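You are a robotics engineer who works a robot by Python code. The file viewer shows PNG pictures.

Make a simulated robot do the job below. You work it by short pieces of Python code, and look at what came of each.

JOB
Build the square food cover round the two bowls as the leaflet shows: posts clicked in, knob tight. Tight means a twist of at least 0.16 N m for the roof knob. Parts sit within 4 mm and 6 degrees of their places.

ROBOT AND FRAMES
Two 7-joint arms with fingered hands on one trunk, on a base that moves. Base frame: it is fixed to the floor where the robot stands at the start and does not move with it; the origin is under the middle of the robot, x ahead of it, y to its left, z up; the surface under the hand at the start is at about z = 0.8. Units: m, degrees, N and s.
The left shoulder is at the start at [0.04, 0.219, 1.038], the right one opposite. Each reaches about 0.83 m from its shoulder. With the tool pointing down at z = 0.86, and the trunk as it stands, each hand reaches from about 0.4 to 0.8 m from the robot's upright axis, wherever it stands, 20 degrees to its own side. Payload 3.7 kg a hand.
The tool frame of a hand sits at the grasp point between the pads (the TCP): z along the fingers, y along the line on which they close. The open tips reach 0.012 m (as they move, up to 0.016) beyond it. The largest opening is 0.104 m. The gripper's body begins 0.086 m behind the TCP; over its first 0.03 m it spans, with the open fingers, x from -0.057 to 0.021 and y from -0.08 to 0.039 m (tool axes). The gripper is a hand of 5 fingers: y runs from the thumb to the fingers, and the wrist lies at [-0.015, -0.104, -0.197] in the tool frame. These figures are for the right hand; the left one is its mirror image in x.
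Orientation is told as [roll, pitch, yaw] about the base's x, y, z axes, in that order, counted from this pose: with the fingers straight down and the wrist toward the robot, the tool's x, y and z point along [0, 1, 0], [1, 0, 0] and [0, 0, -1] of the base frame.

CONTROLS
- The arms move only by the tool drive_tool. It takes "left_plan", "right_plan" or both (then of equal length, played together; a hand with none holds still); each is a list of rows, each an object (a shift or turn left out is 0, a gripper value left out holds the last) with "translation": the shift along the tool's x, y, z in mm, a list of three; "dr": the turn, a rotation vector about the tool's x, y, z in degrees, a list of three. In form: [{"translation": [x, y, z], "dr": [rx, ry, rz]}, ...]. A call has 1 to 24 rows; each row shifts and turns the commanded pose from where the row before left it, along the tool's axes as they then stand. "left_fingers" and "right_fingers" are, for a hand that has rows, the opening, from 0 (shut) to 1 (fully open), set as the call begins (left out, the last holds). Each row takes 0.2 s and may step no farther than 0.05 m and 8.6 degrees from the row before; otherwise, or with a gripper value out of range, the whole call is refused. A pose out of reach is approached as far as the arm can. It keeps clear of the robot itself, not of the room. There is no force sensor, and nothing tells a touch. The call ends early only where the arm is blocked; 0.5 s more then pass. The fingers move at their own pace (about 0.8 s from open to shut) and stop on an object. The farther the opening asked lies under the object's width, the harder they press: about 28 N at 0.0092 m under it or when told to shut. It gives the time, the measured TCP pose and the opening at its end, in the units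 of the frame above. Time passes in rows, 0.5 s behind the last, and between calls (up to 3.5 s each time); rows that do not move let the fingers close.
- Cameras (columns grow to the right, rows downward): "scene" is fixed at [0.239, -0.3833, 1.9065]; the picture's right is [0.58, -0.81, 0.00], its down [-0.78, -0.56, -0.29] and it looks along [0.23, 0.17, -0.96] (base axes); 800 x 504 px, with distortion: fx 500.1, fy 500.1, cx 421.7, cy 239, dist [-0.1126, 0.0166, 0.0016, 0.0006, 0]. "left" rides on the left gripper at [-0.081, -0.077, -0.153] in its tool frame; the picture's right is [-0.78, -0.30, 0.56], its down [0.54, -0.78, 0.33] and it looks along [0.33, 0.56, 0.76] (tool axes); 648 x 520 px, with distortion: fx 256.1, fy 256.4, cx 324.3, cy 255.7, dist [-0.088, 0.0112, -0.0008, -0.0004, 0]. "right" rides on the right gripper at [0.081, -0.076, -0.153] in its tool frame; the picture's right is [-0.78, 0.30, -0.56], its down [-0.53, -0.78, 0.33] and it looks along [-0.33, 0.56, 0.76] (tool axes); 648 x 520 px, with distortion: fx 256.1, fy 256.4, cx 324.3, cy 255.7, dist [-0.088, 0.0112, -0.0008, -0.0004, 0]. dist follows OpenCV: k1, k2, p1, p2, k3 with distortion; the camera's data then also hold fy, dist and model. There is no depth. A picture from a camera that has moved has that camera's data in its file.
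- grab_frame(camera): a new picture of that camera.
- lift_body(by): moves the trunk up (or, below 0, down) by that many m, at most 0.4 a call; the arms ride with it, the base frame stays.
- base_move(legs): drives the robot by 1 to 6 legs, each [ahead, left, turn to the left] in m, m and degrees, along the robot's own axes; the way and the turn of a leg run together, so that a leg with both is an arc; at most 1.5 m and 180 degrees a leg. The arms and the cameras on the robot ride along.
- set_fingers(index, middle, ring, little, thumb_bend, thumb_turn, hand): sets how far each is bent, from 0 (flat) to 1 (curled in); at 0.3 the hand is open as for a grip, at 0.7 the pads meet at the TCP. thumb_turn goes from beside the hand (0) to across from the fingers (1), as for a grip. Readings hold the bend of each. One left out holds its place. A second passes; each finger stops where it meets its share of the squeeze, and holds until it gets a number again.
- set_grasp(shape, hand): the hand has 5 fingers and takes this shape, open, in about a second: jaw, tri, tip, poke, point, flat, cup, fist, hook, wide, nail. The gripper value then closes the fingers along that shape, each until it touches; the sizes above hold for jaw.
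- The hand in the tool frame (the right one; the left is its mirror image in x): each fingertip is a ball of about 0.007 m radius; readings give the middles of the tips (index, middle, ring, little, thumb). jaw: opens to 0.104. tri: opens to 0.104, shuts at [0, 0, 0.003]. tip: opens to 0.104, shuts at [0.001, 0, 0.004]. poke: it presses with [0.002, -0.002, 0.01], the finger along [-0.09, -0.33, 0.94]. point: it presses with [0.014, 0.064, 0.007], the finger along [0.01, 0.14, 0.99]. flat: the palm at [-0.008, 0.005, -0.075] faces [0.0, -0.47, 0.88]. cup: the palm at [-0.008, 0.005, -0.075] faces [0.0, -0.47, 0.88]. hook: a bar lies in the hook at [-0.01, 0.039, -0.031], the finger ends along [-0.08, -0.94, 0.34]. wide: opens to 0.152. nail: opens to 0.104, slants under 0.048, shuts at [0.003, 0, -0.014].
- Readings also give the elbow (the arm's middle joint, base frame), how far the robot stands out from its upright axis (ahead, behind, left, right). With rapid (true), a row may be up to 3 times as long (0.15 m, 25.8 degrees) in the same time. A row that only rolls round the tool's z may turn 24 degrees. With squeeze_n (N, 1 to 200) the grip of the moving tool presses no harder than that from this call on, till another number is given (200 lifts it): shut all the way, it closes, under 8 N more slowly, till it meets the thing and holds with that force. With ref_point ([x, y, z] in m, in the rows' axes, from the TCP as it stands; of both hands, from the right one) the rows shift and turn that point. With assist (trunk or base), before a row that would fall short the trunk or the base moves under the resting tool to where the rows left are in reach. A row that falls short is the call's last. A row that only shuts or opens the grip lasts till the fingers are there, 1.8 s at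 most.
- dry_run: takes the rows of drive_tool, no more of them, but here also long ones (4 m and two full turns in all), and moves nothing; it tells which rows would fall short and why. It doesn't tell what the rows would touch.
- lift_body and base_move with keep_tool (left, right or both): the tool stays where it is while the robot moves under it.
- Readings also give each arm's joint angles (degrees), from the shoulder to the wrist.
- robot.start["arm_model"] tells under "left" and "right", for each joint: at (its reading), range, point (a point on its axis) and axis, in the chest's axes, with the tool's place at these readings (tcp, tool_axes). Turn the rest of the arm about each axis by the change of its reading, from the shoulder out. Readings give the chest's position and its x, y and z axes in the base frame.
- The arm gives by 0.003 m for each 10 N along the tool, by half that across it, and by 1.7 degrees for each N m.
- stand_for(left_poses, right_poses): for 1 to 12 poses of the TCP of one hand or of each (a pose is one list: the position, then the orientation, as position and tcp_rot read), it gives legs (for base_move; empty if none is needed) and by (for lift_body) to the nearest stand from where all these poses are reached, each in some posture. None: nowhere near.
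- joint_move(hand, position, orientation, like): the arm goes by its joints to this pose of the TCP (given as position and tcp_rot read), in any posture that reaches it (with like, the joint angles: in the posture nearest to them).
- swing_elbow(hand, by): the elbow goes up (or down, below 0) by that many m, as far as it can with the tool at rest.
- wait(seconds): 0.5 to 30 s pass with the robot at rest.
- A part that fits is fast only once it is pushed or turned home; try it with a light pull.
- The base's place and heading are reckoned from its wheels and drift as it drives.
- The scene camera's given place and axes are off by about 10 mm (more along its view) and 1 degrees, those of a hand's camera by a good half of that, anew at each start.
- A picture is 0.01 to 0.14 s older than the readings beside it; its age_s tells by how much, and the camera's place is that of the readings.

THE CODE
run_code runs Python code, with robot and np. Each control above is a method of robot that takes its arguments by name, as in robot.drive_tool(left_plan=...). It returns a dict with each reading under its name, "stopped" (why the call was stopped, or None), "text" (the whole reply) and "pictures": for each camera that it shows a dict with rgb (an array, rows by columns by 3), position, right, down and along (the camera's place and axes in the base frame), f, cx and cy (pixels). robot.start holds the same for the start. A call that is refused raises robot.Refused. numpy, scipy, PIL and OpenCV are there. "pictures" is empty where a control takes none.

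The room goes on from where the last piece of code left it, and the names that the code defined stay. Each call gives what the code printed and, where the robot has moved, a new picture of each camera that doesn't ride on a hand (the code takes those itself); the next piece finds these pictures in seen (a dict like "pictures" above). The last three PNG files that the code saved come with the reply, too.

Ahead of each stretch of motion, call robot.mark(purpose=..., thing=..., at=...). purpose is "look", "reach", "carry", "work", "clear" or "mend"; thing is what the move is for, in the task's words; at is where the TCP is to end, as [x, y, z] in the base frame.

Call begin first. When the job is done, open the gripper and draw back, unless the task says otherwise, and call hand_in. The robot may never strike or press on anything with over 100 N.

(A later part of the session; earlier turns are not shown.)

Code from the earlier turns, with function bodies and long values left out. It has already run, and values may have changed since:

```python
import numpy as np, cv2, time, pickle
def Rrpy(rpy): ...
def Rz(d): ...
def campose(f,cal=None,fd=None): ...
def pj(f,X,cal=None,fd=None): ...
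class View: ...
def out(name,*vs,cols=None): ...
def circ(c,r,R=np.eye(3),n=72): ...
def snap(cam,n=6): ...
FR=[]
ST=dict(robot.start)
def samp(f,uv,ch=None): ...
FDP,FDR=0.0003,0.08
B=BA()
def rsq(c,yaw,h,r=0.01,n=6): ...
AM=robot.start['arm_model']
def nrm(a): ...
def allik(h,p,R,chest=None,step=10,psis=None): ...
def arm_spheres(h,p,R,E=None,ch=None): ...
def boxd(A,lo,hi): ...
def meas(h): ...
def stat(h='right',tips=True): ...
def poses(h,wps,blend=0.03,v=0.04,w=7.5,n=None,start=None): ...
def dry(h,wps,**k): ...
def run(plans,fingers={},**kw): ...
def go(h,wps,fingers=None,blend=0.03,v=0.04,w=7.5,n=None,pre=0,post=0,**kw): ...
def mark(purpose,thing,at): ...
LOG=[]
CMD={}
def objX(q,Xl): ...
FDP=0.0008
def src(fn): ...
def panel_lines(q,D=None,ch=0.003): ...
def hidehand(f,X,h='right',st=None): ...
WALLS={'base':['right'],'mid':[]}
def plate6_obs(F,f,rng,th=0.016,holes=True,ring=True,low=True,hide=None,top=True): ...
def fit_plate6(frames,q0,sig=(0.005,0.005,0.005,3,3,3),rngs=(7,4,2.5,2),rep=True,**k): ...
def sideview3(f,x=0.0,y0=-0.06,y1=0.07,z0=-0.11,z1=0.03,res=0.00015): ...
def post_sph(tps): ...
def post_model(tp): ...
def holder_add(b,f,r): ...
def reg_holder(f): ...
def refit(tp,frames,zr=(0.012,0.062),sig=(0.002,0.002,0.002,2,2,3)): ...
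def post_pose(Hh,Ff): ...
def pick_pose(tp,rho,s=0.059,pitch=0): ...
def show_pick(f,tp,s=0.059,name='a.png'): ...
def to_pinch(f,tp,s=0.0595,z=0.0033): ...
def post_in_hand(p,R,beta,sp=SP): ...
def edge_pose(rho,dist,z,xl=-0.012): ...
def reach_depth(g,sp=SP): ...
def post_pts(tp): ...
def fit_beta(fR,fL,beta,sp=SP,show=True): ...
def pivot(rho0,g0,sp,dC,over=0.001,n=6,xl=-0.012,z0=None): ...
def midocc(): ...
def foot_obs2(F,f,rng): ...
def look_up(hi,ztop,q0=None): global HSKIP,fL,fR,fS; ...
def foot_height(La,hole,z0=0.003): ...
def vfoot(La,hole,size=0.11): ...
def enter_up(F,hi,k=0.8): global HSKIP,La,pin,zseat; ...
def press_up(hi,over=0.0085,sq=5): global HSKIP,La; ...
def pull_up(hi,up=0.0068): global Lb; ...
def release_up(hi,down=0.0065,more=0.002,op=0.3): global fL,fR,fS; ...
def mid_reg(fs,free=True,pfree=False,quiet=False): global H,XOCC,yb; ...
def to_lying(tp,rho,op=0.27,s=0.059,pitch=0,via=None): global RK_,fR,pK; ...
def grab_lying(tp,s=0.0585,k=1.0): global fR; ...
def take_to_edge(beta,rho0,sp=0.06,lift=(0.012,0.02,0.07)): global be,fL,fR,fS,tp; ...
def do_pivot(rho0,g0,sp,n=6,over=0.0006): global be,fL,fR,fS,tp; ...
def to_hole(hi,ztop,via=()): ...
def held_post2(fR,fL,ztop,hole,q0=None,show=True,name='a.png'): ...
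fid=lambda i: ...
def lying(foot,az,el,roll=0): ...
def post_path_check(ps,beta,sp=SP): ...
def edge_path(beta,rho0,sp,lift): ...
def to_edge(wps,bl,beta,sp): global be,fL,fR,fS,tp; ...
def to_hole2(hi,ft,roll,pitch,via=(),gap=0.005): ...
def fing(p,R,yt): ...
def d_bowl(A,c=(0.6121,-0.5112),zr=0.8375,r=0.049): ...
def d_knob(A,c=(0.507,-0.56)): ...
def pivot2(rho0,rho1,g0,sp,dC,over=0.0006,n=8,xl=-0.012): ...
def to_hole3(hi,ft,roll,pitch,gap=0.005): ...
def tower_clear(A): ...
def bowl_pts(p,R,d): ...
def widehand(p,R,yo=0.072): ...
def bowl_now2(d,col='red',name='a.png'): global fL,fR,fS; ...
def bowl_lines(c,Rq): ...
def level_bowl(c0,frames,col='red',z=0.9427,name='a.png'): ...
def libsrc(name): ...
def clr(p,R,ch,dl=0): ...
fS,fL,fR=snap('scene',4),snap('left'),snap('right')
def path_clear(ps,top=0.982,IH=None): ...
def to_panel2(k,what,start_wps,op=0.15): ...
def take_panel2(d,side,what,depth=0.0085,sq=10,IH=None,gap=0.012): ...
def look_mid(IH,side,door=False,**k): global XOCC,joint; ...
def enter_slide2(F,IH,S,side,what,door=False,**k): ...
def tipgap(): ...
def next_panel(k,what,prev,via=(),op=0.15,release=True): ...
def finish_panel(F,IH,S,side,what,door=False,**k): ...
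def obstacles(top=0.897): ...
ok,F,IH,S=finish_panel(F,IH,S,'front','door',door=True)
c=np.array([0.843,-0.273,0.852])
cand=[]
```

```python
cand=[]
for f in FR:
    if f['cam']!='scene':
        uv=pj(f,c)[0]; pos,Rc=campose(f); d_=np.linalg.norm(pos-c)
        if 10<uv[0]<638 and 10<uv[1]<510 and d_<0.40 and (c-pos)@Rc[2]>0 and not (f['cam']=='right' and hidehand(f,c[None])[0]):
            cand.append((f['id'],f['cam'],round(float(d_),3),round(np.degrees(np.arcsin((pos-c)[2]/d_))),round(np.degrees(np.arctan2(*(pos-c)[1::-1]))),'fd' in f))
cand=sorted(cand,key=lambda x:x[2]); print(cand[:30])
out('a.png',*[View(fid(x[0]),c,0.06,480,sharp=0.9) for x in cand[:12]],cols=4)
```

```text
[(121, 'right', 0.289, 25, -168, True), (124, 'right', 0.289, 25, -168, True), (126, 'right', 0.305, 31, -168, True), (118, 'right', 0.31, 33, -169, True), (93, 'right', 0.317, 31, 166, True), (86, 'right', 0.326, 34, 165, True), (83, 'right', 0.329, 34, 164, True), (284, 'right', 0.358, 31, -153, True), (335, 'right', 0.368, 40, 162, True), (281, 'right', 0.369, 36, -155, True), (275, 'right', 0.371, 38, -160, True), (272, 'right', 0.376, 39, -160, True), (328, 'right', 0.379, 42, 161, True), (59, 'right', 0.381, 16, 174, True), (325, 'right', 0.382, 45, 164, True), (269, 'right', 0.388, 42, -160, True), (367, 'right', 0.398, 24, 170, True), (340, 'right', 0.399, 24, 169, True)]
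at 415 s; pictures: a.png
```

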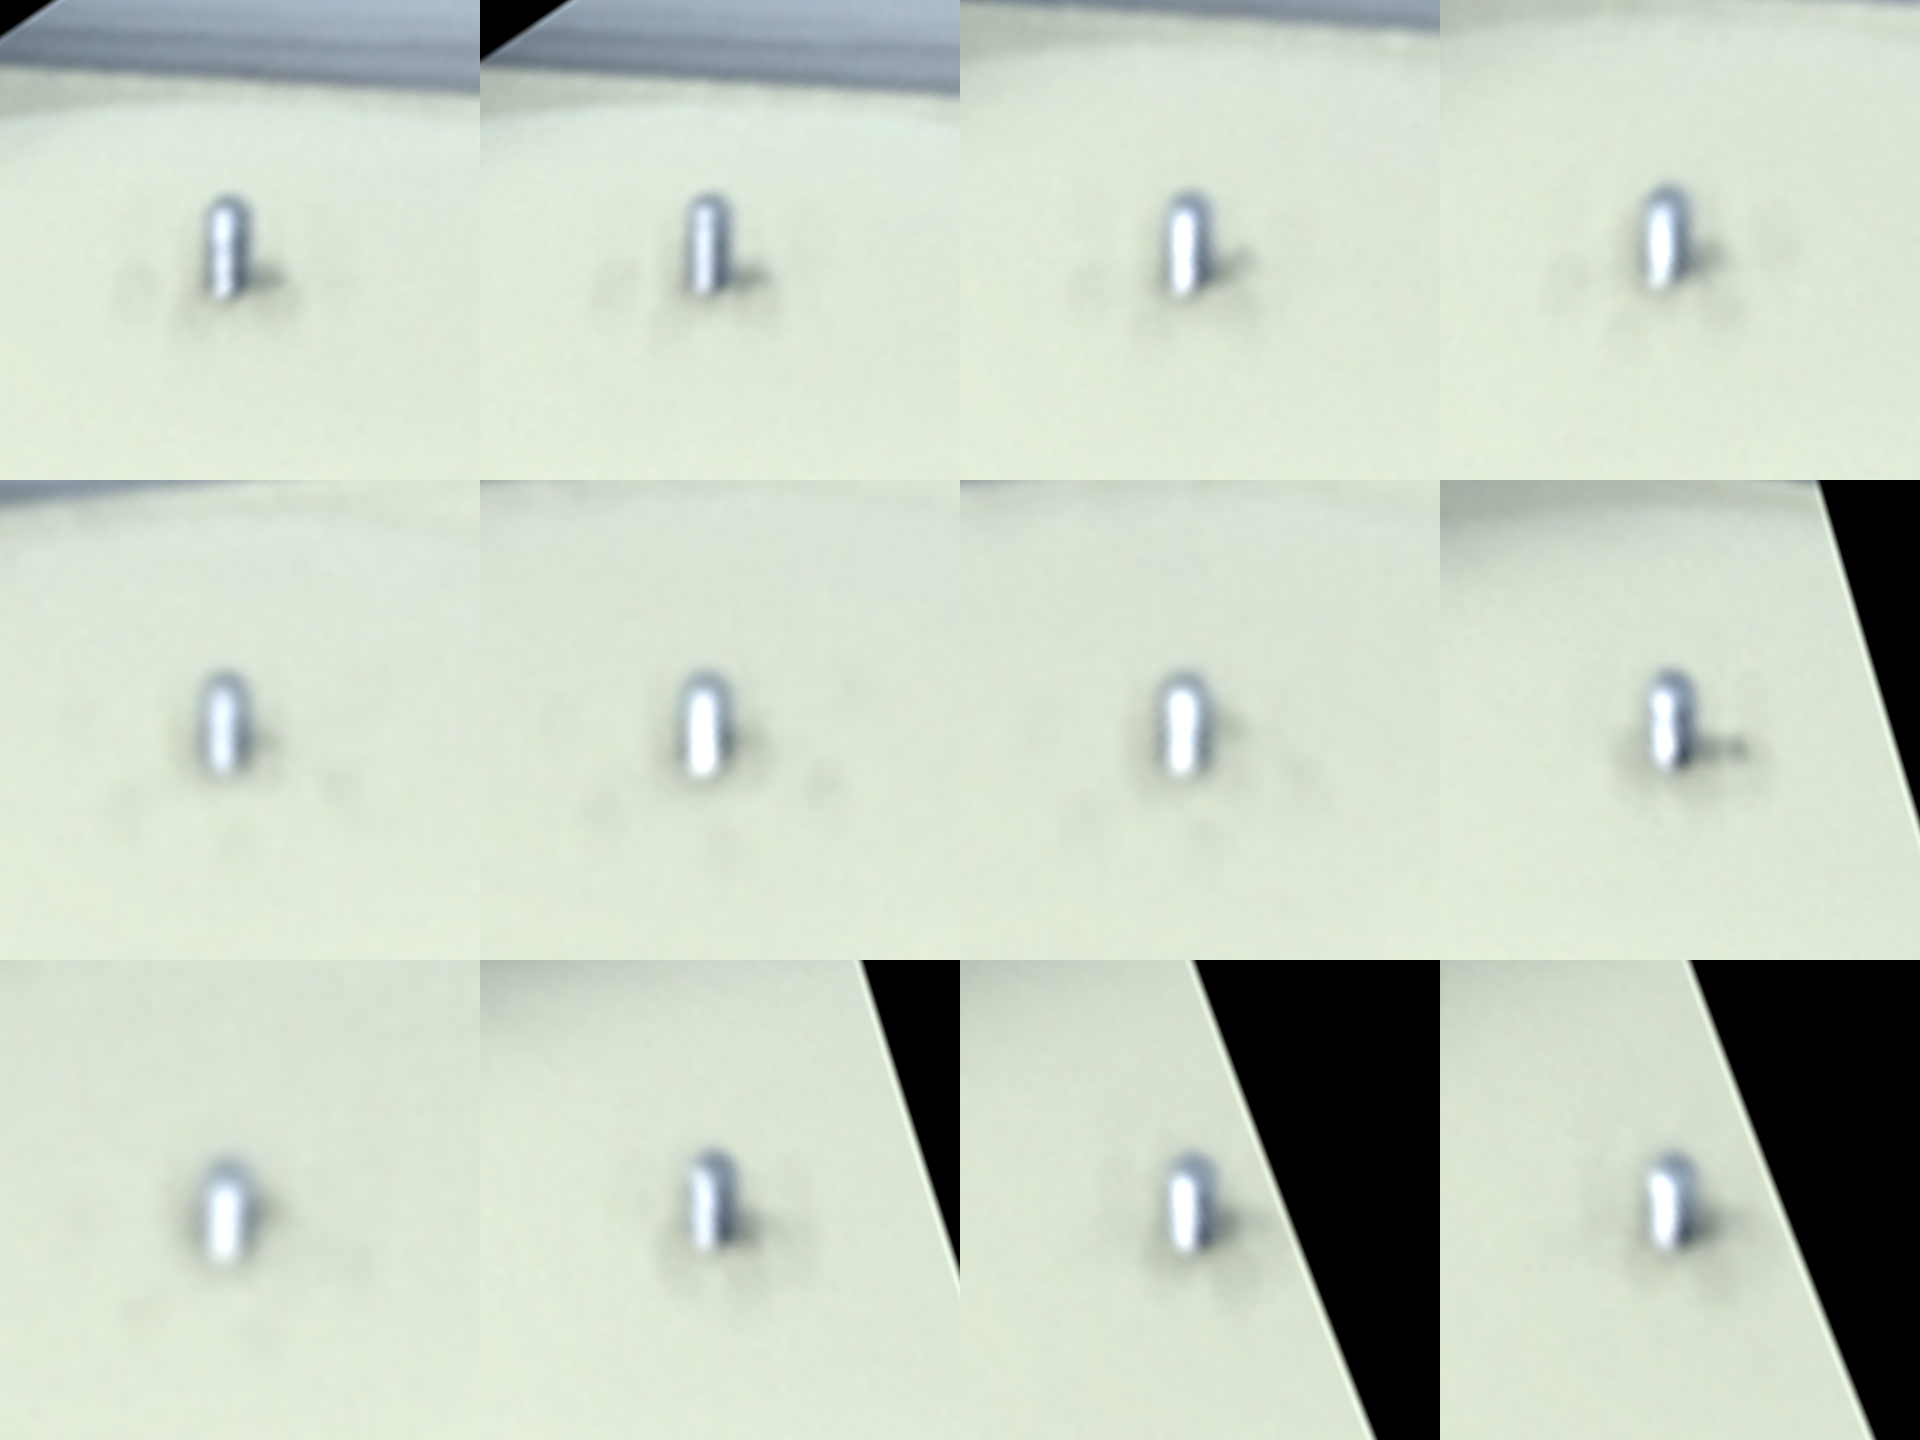

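```python
print({k:v for k,v in ST.items() if 'right' not in k and 'left' not in k})
print([k for k in ST])
m=AM['right']; Pt=np.array(m['point']); print('shoulder',np.array(ST['chest position'])+Pt[1],'L1',np.linalg.norm(Pt[3]-Pt[1]),'L2',np.linalg.norm(Pt[5]-Pt[3]))
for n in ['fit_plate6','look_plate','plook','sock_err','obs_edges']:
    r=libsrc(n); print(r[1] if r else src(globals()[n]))
```

```text
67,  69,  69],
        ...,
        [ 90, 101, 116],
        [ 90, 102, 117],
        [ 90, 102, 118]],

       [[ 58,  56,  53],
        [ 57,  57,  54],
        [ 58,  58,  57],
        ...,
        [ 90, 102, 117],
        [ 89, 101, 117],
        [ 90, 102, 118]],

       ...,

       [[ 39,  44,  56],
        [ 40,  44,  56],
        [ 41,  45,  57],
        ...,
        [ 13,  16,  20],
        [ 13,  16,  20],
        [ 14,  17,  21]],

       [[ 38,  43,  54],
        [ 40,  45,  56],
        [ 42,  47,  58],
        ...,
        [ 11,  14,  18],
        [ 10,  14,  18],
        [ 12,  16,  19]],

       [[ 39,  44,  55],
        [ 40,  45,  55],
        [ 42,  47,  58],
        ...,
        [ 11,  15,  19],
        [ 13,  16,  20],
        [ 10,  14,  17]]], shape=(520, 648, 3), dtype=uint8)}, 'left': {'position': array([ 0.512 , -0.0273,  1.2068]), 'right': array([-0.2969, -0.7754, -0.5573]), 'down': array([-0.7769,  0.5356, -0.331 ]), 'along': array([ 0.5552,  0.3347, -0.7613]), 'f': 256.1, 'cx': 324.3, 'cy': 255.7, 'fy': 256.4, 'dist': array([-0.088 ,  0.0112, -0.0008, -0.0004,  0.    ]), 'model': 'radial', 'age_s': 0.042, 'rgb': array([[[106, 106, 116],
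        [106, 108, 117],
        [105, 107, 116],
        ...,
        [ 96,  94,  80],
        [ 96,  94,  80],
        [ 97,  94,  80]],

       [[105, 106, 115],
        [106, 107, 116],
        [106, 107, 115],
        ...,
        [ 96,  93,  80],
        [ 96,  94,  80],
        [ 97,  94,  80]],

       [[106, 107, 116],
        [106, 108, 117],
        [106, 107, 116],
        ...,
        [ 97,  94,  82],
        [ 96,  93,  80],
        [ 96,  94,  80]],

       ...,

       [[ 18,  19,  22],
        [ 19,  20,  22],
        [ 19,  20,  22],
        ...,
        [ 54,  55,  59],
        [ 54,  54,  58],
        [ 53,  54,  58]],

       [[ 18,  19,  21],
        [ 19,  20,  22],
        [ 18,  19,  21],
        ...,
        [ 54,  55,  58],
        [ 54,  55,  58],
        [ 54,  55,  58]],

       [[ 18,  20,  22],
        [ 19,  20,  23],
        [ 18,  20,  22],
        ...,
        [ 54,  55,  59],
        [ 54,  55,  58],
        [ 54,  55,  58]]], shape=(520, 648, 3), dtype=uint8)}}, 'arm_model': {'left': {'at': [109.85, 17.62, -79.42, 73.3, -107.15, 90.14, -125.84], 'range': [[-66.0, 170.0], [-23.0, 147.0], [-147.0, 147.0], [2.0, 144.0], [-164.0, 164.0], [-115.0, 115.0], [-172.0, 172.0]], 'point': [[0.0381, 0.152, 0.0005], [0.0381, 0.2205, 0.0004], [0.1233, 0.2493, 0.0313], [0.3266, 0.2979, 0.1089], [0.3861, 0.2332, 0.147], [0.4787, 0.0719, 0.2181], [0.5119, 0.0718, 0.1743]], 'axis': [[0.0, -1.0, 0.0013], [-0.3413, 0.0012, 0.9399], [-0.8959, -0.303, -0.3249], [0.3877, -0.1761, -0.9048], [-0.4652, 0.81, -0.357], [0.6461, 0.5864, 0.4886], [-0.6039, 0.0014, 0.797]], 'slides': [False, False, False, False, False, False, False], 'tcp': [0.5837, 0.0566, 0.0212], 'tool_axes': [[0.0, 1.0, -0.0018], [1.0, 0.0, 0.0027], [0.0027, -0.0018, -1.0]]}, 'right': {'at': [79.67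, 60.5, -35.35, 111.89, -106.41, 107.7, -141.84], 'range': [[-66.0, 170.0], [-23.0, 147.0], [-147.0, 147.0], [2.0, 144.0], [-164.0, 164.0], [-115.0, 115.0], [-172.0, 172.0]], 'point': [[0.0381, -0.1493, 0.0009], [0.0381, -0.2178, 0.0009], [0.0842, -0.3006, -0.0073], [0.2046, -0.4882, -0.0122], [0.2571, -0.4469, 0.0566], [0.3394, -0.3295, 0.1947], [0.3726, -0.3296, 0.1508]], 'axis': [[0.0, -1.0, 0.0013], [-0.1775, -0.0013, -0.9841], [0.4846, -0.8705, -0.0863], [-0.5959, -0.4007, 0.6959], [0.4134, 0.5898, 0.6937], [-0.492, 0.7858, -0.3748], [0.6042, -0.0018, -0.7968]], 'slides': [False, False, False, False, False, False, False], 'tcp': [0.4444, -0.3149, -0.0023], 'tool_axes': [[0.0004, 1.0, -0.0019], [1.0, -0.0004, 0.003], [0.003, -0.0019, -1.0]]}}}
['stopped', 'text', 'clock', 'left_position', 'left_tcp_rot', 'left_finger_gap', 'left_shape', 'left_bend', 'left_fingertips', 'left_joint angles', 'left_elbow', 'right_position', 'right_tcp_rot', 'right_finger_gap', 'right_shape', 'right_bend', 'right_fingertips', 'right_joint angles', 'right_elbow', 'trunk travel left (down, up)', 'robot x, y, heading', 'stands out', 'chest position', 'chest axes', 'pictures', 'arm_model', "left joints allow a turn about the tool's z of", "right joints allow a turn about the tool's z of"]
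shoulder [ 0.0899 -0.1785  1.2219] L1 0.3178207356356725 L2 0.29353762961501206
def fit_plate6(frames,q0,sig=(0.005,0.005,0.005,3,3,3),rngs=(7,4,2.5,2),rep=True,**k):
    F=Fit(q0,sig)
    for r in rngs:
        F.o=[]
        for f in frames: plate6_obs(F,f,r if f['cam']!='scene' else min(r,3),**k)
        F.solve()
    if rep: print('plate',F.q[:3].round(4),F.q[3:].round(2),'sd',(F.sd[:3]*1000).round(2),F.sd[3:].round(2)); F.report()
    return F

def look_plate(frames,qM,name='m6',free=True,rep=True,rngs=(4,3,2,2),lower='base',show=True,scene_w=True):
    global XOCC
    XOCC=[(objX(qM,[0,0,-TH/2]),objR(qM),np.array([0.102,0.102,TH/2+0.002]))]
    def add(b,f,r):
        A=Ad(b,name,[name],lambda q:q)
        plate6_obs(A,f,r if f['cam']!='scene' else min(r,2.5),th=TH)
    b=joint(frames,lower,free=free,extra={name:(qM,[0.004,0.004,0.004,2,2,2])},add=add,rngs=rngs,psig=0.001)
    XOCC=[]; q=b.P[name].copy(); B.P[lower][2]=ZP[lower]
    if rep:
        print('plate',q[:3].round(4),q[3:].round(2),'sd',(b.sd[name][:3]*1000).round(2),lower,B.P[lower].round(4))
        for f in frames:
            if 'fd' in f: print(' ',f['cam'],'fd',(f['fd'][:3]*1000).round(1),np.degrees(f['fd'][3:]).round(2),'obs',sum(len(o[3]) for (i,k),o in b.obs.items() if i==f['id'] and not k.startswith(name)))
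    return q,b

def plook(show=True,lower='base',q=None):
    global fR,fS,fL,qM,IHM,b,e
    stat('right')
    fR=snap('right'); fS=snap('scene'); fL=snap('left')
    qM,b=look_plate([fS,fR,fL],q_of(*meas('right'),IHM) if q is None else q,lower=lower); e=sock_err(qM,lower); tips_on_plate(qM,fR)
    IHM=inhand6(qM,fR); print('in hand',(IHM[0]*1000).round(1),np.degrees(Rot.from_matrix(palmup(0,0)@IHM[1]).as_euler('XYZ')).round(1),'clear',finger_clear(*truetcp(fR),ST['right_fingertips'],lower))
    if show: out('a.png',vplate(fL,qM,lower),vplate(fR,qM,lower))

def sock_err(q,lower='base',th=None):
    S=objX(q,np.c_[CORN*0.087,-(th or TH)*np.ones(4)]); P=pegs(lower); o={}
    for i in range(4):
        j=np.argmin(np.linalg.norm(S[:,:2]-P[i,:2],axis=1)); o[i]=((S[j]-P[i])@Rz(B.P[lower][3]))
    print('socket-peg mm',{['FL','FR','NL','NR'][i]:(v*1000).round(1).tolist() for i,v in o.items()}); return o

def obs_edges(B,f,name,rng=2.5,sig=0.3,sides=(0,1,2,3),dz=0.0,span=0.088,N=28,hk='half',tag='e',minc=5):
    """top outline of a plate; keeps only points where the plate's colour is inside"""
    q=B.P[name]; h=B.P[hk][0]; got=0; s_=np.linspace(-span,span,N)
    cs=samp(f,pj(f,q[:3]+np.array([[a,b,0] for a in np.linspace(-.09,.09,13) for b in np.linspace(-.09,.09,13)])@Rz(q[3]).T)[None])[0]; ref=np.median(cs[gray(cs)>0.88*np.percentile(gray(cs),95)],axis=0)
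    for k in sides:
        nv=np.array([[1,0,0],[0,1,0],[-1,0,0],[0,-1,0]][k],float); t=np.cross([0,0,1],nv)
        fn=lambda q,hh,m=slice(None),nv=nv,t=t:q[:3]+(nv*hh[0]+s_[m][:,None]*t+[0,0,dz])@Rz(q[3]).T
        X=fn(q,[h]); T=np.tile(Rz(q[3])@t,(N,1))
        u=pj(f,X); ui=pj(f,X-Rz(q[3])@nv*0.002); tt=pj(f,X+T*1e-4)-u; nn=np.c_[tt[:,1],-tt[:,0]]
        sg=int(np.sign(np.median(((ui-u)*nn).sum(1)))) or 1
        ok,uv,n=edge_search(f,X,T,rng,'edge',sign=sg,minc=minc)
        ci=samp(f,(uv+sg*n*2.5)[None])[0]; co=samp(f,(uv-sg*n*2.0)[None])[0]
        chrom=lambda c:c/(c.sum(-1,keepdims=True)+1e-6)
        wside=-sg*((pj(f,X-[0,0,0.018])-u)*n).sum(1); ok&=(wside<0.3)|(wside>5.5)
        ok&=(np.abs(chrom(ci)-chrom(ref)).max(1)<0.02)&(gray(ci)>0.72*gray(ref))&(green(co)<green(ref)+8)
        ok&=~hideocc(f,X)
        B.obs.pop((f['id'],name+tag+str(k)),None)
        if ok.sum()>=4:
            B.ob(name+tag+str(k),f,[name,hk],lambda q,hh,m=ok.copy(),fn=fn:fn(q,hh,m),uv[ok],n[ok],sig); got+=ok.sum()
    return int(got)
at 415 s; pictures: none, as the robot has not moved
```

```python
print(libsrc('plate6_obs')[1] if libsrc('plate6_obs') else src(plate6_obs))
print({k:ST[k] for k in ['trunk travel left (down, up)','robot x, y, heading','stands out','chest position']})
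fS=snap('scene',8)
fs=[fid(i) for i in (121,126,93,284,335,281,429,423,420)]
qR=np.array([0.842,-0.272,0.836,0,0,2.])
out('a.png',*[View(f,qR[:3],0.3,640,sharp=0.7).line(rsq(qR[:3],qR[5],0.1003)).line(rsq(qR[:3]-[0,0,0.012],qR[5],0.1003),(255,255,0)) for f in fs[:1]+fs[2:5]+fs[6:7]+[fS]],cols=3)
```

```text
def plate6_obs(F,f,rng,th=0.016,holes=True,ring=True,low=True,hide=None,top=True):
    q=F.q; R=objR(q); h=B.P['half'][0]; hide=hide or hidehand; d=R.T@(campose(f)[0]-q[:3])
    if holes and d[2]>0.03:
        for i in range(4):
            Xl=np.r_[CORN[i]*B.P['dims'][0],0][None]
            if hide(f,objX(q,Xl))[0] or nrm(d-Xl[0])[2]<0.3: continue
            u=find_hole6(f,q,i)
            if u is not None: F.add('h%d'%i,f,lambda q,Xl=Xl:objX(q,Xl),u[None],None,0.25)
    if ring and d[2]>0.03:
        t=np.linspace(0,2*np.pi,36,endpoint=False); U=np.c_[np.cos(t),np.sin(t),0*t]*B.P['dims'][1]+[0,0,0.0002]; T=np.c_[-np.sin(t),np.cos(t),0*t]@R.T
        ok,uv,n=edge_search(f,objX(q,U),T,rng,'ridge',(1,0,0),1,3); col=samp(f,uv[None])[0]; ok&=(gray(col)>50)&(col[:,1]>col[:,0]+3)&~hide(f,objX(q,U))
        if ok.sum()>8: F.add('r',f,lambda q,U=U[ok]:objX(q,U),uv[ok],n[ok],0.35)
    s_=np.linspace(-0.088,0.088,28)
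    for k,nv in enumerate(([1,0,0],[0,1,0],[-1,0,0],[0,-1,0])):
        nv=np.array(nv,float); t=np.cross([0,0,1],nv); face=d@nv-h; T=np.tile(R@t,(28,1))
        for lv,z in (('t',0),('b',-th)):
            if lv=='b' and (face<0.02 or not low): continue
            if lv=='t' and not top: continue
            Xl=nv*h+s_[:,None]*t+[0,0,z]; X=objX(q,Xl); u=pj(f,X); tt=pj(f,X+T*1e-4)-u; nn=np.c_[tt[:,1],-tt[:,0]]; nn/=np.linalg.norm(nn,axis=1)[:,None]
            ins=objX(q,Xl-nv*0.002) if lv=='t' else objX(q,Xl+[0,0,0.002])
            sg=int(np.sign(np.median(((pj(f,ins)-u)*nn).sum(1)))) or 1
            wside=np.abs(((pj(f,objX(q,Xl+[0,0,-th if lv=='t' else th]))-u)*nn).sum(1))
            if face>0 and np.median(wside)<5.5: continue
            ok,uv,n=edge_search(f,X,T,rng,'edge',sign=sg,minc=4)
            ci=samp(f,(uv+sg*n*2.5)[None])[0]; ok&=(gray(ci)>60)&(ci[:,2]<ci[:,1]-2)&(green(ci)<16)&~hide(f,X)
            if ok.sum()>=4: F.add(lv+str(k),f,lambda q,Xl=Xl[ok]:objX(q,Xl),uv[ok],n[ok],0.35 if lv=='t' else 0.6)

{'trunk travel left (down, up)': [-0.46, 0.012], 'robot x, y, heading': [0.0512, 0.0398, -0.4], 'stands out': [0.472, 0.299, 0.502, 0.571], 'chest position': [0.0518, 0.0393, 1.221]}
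at 415 s; pictures: a.png
```

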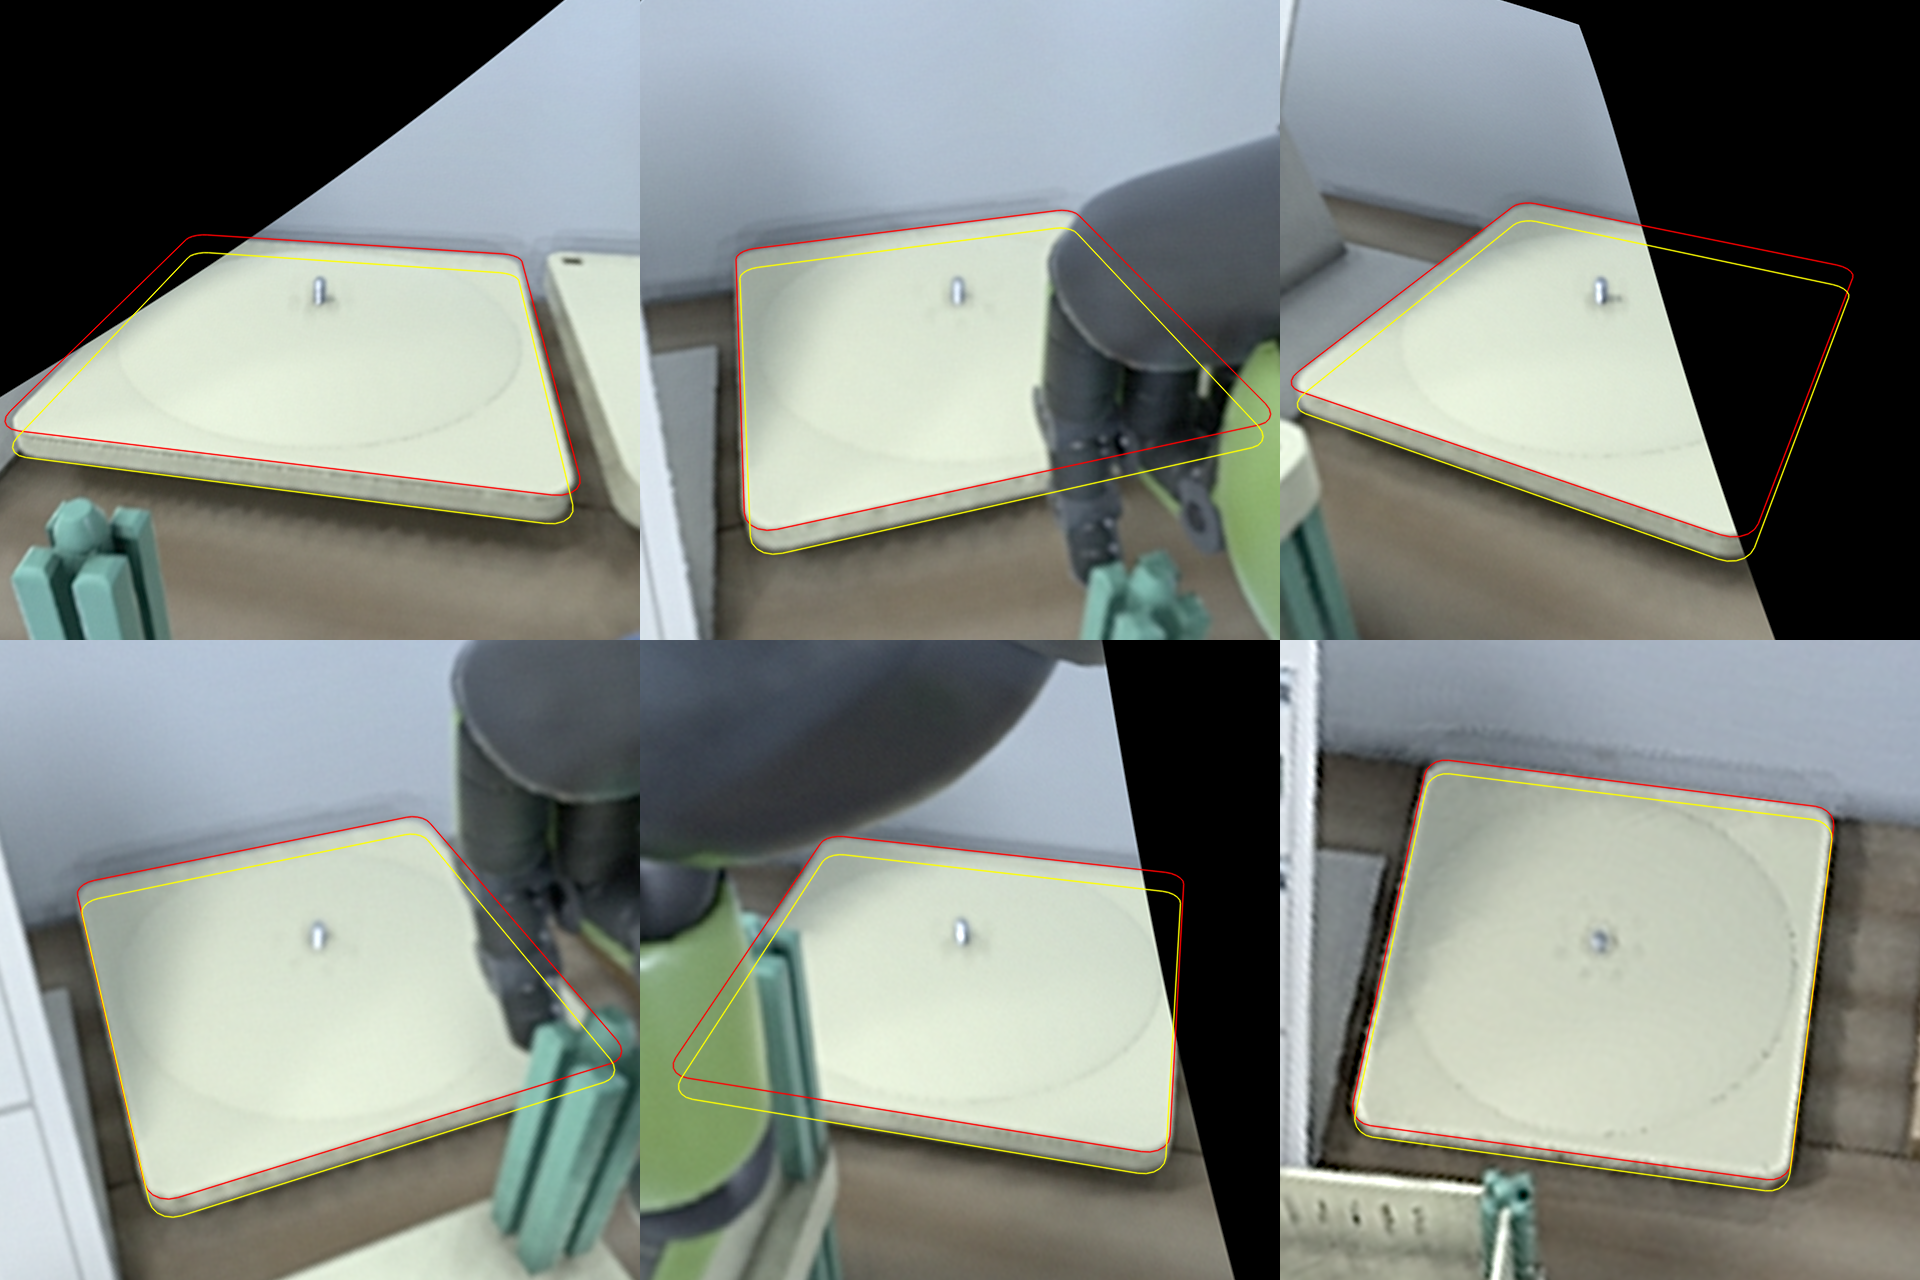

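```python
FRf=fit_plate6(fs+[fS],np.array([0.842,-0.272,0.834,0,0,2.]),sig=(0.004,0.004,0.003,0.3,0.3,2),rngs=(4,3,2),th=0.010,holes=False,ring=False,rep=False)
qR=FRf.q.copy(); print(qR.round(4),(FRf.sd[:3]*1000).round(2),FRf.sd[3:].round(2))
def stud_px(f,c,size=0.03,n=120):
    """centroid of the bluish stud against the beige roof"""
    pos,Rc=campose(f); a=nrm(c-pos); r=nrm(np.cross(a,[0,0,1.])); d_=np.cross(a,r); g=np.linspace(-size/2,size/2,n)
    P=c+g[None,:,None]*r+g[:,None,None]*d_; uv=pj(f,P.reshape(-1,3)).reshape(n,n,2); im=samp(f,uv).astype(float)
    w=im[...,2]/(im[...,:2].mean(-1)+1); w=w-np.median(w); w=np.clip((w-0.3*w.max())/(0.3*w.max()),0,1)
    return (uv*w[...,None]).sum((0,1))/w.sum()
from scipy.optimize import least_squares
fs2=[fid(i) for i in (121,124,126,118,93,86,83,284,335,281,328,429,423,420)]+[fS]; c=np.array([0.842,-0.272,0.852]); U=[stud_px(f,c) for f in fs2]
r_=least_squares(lambda X:np.concatenate([pj(f,X)[0]-u for f,u in zip(fs2,U)]),c,x_scale=0.001); STUD=r_.x; print('stud middle',STUD.round(4),np.abs(r_.fun).max().round(2))
ch=np.array(ST['chest position'])
for dx,dz in((0,-0.1),(0.06,0),(0.06,-0.1),(0.1,0),(0.1,-0.06),(0.1,-0.12),(0.14,0),(0.14,-0.06)):
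    for yaw in(0,20,40):
        R=Rrpy([0,0,yaw]); o=[]
        for m_,psi,E,q_ in allik('right',np.r_[STUD[:2],0.858],R,ch+[dx,0,dz],step=30):
            if q_[5]<0 and q_[2]<100 and psi in(30,60,90):
                A=arm_spheres('right',np.r_[STUD[:2],0.858],R,E,ch+[dx,0,dz]); o.append('psi%d m%.0f j4 %.0f tw%.0f'%(psi,m_,q_[3],1000*boxd(A,*obstacles(0.982)['tower'])))
        print(dx,dz,yaw,o)
```

```text
[ 0.8441 -0.2712  0.8334  0.0436 -0.0413  2.1059] [0.07 0.03 0.06] [0.03 0.02 0.03]
stud middle [ 0.8438 -0.2715  0.8512] 0.83
0 -0.1 0 []
0 -0.1 20 []
0 -0.1 40 []
0.06 0 0 []
0.06 0 20 []
0.06 0 40 []
0.06 -0.1 0 ['psi30 m24 j4 26 tw3', 'psi60 m24 j4 26 tw21', 'psi90 m24 j4 26 tw31']
0.06 -0.1 20 []
0.06 -0.1 40 []
0.1 0 0 ['psi30 m40 j4 42 tw19', 'psi60 m40 j4 42 tw32', 'psi90 m40 j4 42 tw38']
0.1 0 20 ['psi30 m25 j4 27 tw34', 'psi60 m25 j4 27 tw39', 'psi90 m25 j4 27 tw45']
0.1 0 40 []
0.1 -0.06 0 ['psi30 m44 j4 50 tw-29', 'psi60 m48 j4 50 tw17', 'psi90 m48 j4 50 tw36']
0.1 -0.06 20 ['psi30 m37 j4 39 tw-6', 'psi60 m37 j4 39 tw27', 'psi90 m37 j4 39 tw40']
0.1 -0.06 40 []
0.1 -0.12 0 ['psi30 m42 j4 54 tw-60', 'psi60 m52 j4 54 tw-7', 'psi90 m52 j4 54 tw29']
0.1 -0.12 20 ['psi30 m42 j4 44 tw-47', 'psi60 m42 j4 44 tw-0', 'psi90 m42 j4 44 tw35']
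0.1 -0.12 40 ['psi30 m13 j4 15 tw19', 'psi60 m13 j4 15 tw26', 'psi90 m13 j4 15 tw36']
0.14 0 0 ['psi30 m45 j4 61 tw-19', 'psi60 m58 j4 61 tw27', 'psi90 m59 j4 61 tw38']
0.14 0 20 ['psi30 m47 j4 52 tw-3', 'psi60 m50 j4 52 tw35', 'psi90 m50 j4 52 tw45']
0.14 0 40 ['psi30 m33 j4 35 tw33', 'psi60 m33 j4 35 tw36', 'psi90 m33 j4 35 tw36']
0.14 -0.06 0 ['psi30 m43 j4 67 tw-53', 'psi60 m54 j4 67 tw17', 'psi90 m60 j4 67 tw37']
0.14 -0.06 20 ['psi30 m44 j4 59 tw-41', 'psi60 m57 j4 59 tw27', 'psi90 m57 j4 59 tw45']
0.14 -0.06 40 ['psi30 m41 j4 44 tw-16', 'psi60 m42 j4 44 tw31', 'psi90 m42 j4 44 tw36']
at 415 s; pictures: none, as the robot has not moved
```

```python
print(robot.stand_for(right_poses=[[0.8438,-0.2715,0.858,0,0,0],[0.8438,-0.2715,1.03,0,0,0],[0.5636,-0.189,1.01,0,0,2]])['text'] if False else {k:v for k,v in robot.stand_for(right_poses=[[0.8438,-0.2715,0.858,0,0,0],[0.8438,-0.2715,1.03,0,0,0],[0.5636,-0.189,1.01,0,0,2]]).items() if k!='pictures'})
fR=snap('right'); fL=snap('left')
out('a.png',View(fS,np.array([0.3,0.0,0.2]),1.3,1000,sharp=0.5).line(circ([0.151,0.04,0.2],0.3)).line(circ([0.051,0.04,0.2],0.3),(255,255,0)))
cand=[]
for f in FR:
    if f['cam']!='scene':
        X=np.array([0.45,0.0,0.2]); uv=pj(f,X)[0]; pos,Rc=campose(f)
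        t=(0.78-pos[2])/(X[2]-pos[2]); xe=pos[0]+t*(X[0]-pos[0])
        if 20<uv[0]<628 and 20<uv[1]<500 and (X-pos)@Rc[2]>0 and xe<0.40: cand.append((round(float(pos[0]),3),f['id'],f['cam']))
print(sorted(cand)[:15])
```

```text
{'stopped': None, 'text': 'legs: [[0.225, -0.225, 0.0]]\nby: 0.0', 'legs': [[0.225, -0.225, 0.0]], 'by': 0.0}
[]
at 415 s; pictures: scene, a.png
```

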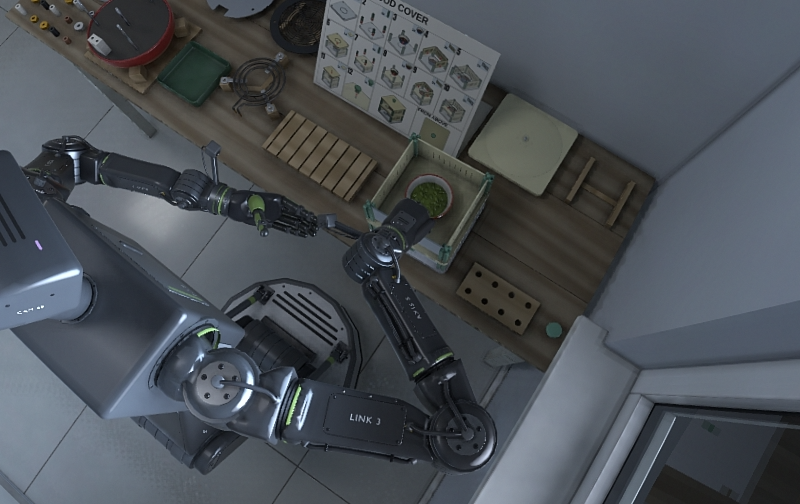

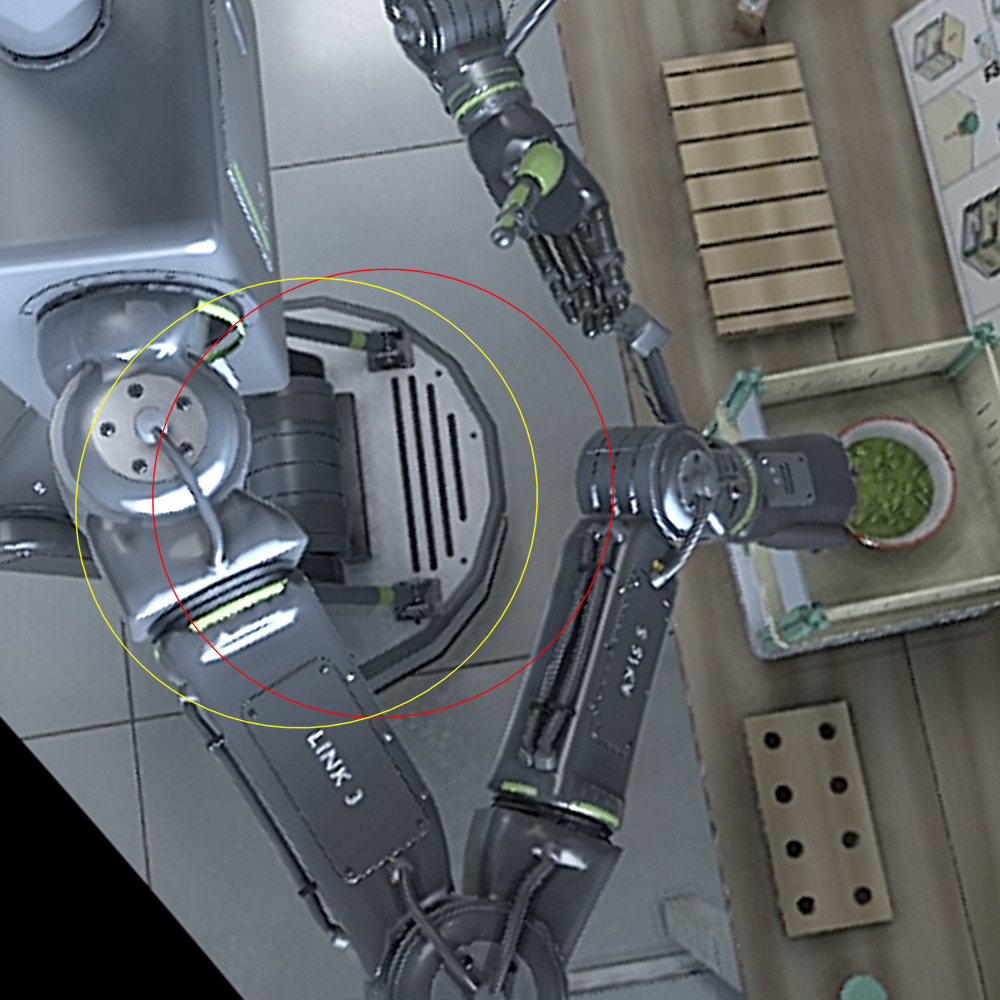

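```python
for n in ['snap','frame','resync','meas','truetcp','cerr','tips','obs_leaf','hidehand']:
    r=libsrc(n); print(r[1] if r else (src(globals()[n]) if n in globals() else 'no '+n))
print(FDP,FDR)
pL,RL_=meas('left'); print((pL+np.array(ST['left_fingertips'])@RL_.T).round(3)); print(arm_spheres('left',pL,RL_).round(3)[[0,1,3,6,10,11]])
```

```text
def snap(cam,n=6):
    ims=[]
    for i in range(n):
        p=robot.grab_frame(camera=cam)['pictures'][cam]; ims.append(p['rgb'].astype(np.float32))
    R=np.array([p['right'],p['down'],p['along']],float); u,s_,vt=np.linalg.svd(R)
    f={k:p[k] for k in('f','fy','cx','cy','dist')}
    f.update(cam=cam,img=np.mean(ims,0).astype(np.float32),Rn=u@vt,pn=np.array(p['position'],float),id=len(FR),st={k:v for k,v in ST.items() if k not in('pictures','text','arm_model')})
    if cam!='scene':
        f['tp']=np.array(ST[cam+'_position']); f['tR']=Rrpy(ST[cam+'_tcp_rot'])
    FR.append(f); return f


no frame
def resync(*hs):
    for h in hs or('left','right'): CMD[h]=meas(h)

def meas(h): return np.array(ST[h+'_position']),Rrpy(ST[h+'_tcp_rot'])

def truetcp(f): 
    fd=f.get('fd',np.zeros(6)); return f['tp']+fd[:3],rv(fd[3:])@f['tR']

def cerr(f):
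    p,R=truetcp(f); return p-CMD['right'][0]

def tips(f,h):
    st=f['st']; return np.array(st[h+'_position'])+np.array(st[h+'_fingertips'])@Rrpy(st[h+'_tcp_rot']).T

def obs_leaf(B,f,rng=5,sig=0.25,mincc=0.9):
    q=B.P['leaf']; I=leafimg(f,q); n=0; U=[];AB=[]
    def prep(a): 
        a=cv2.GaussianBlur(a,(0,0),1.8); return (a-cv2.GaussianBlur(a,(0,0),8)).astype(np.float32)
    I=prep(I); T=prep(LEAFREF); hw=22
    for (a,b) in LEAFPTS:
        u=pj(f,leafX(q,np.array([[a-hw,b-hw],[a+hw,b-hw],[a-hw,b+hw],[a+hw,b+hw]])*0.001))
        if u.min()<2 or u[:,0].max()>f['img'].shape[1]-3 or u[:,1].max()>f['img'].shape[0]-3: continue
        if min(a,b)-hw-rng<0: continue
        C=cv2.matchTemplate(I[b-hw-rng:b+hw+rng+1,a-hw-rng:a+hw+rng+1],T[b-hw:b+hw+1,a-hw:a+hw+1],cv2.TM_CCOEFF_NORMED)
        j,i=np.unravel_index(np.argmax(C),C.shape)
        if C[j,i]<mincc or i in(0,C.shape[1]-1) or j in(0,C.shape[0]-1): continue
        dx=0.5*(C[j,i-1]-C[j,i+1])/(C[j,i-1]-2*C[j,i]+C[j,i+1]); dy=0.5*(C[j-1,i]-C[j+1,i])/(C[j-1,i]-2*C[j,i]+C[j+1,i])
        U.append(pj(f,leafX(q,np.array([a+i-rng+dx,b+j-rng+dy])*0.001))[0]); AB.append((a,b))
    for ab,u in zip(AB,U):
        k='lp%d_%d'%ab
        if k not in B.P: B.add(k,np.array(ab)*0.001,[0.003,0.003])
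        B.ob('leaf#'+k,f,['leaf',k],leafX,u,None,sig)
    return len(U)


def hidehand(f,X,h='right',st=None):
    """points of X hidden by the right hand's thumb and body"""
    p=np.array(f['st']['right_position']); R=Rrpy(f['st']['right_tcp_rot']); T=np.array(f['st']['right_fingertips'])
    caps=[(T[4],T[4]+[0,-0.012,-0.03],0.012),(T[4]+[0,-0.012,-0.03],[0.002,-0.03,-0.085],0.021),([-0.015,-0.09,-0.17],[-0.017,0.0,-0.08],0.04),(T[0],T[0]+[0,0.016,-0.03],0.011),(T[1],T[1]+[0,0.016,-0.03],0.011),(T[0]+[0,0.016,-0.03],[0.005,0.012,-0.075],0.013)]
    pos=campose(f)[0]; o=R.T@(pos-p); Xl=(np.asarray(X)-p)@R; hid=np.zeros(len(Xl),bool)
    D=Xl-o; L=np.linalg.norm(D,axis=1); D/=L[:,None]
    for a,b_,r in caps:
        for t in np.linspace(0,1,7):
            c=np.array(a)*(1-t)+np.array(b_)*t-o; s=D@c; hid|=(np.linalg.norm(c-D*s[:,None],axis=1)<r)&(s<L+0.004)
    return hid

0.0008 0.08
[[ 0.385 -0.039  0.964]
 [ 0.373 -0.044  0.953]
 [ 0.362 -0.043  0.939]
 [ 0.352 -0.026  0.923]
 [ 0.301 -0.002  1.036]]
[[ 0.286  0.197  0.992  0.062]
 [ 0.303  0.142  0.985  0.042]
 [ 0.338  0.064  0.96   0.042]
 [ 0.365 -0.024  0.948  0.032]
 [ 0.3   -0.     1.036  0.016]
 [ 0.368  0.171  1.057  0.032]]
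at 415 s; pictures: none, as the robot has not moved
```

```python
ODO={'t':np.zeros(3),'a':0.0,'c':np.array([0.15,0.04,0])}
def odoX(X): return ODO['c']+Rz(ODO['a'])@(np.array(X,float)-ODO['c'])+ODO['t']
RAW=dict(ST)
def apply_odo():
    global ST
    S_=dict(RAW)
    for h in('left','right'):
        S_[h+'_position']=odoX(RAW[h+'_position']).tolist(); S_[h+'_elbow']=odoX(RAW[h+'_elbow']).tolist()
        a=list(RAW[h+'_tcp_rot']); S_[h+'_tcp_rot']=[a[0],a[1],a[2]+ODO['a']]
    S_['chest position']=odoX(RAW['chest position']).tolist(); ST=S_
def upd(r,show=True):
    RAW.update({k:v for k,v in r.items() if k not in('pictures','text')}); apply_odo()
    LOG.append({k:v for k,v in r.items() if k not in('pictures',)})
    if r.get('stopped'): print('STOPPED:',r['stopped'])
    return r
_snap0=snap
def snap(cam,n=6):
    f=_snap0(cam,n)
    if cam!='scene': f['pn']=odoX(f['pn']); f['Rn']=f['Rn']@Rz(ODO['a']).T
    return f
print(np.allclose(Rrpy([10,20,33]),Rz(3)@Rrpy([10,20,30])))
pL0,RL0=CMD['left']; pL1=pL0+[0.0,0.04,-0.062]
dry('left',[(pL1,RL0,0.02)])
p0,Rc_=CMD['right']; mark('clear','door',p0+[0,0,0.055]); go('right',[(p0+[0,0,0.002],Rc_)],n=1,post=1,fingers=0.19); print(tipgap())
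if tipgap()>0.026:
    run({'right':poses('right',[(p0+[0,0,0.058],Rc_,0.018)]),'left':poses('left',[(pL1,RL0,0.022)])}); stat('right',False); stat('left',False)
    fS,fL,fR=snap('scene',4),snap('left'),snap('right'); mid_reg([fS,fR,fL])
    Fq=level_bowl(B.P['mid'][:2],[fR,fS],z=0.9443)
    out('b.png',View(fL,B.P['mid'][:3]+[0,0.03,0.02],0.32,1100,sharp=0.7))
```

```text
True
dry 5 every row is in reach
0.029400000000000003
right t=417.8 [ 0.4752 -0.1955  1.0201] [-0.9, -4.6, 3.2] err mm [ 0.1 -1.1  0.7] deg [ 0.08 -0.12  0.07] gap 0.0199 elb [0.2169, -0.4696000000000001, 1.2108] q [83, 70, -85, 136, 49, -73, 68] chest [0.05199999999999999, 0.0394, 1.2209]
left t=417.8 [0.3426 0.0215 0.9348] [-114.9, 40.9, -25.2] err mm [-2.4  1.5  1.8] deg [ 0.03 -0.12 -0.27] gap 0.1039 elb [0.2065, 0.4939, 1.0452] q [34, 52, -90, 118, -128, -12, -58] chest [0.05199999999999999, 0.0394, 1.2209]
mid [ 0.563  -0.189   0.9042  4.4508] moved [-0.  -0.1  0.   0. ] base-mid [ 0.8  0.1 -0.   0.1] right fd [0.5 0.9 0.7] left fd [-0.6 -1.3 -0.9]
red [ 0.5634 -0.189   0.9443  0.0001 -0.      0.0487  0.0018] sd [0.24 0.11 0.3  0.01 0.01 0.1  0.07]
   rout n13 -0.20±0.15 | rin n17 0.00±0.13 | sout n27 0.21±0.12 | sin n26 -0.19±0.14
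off ring [ 0.4 -0.  40.1]
at 418 s; pictures: scene, a.png, b.png
```

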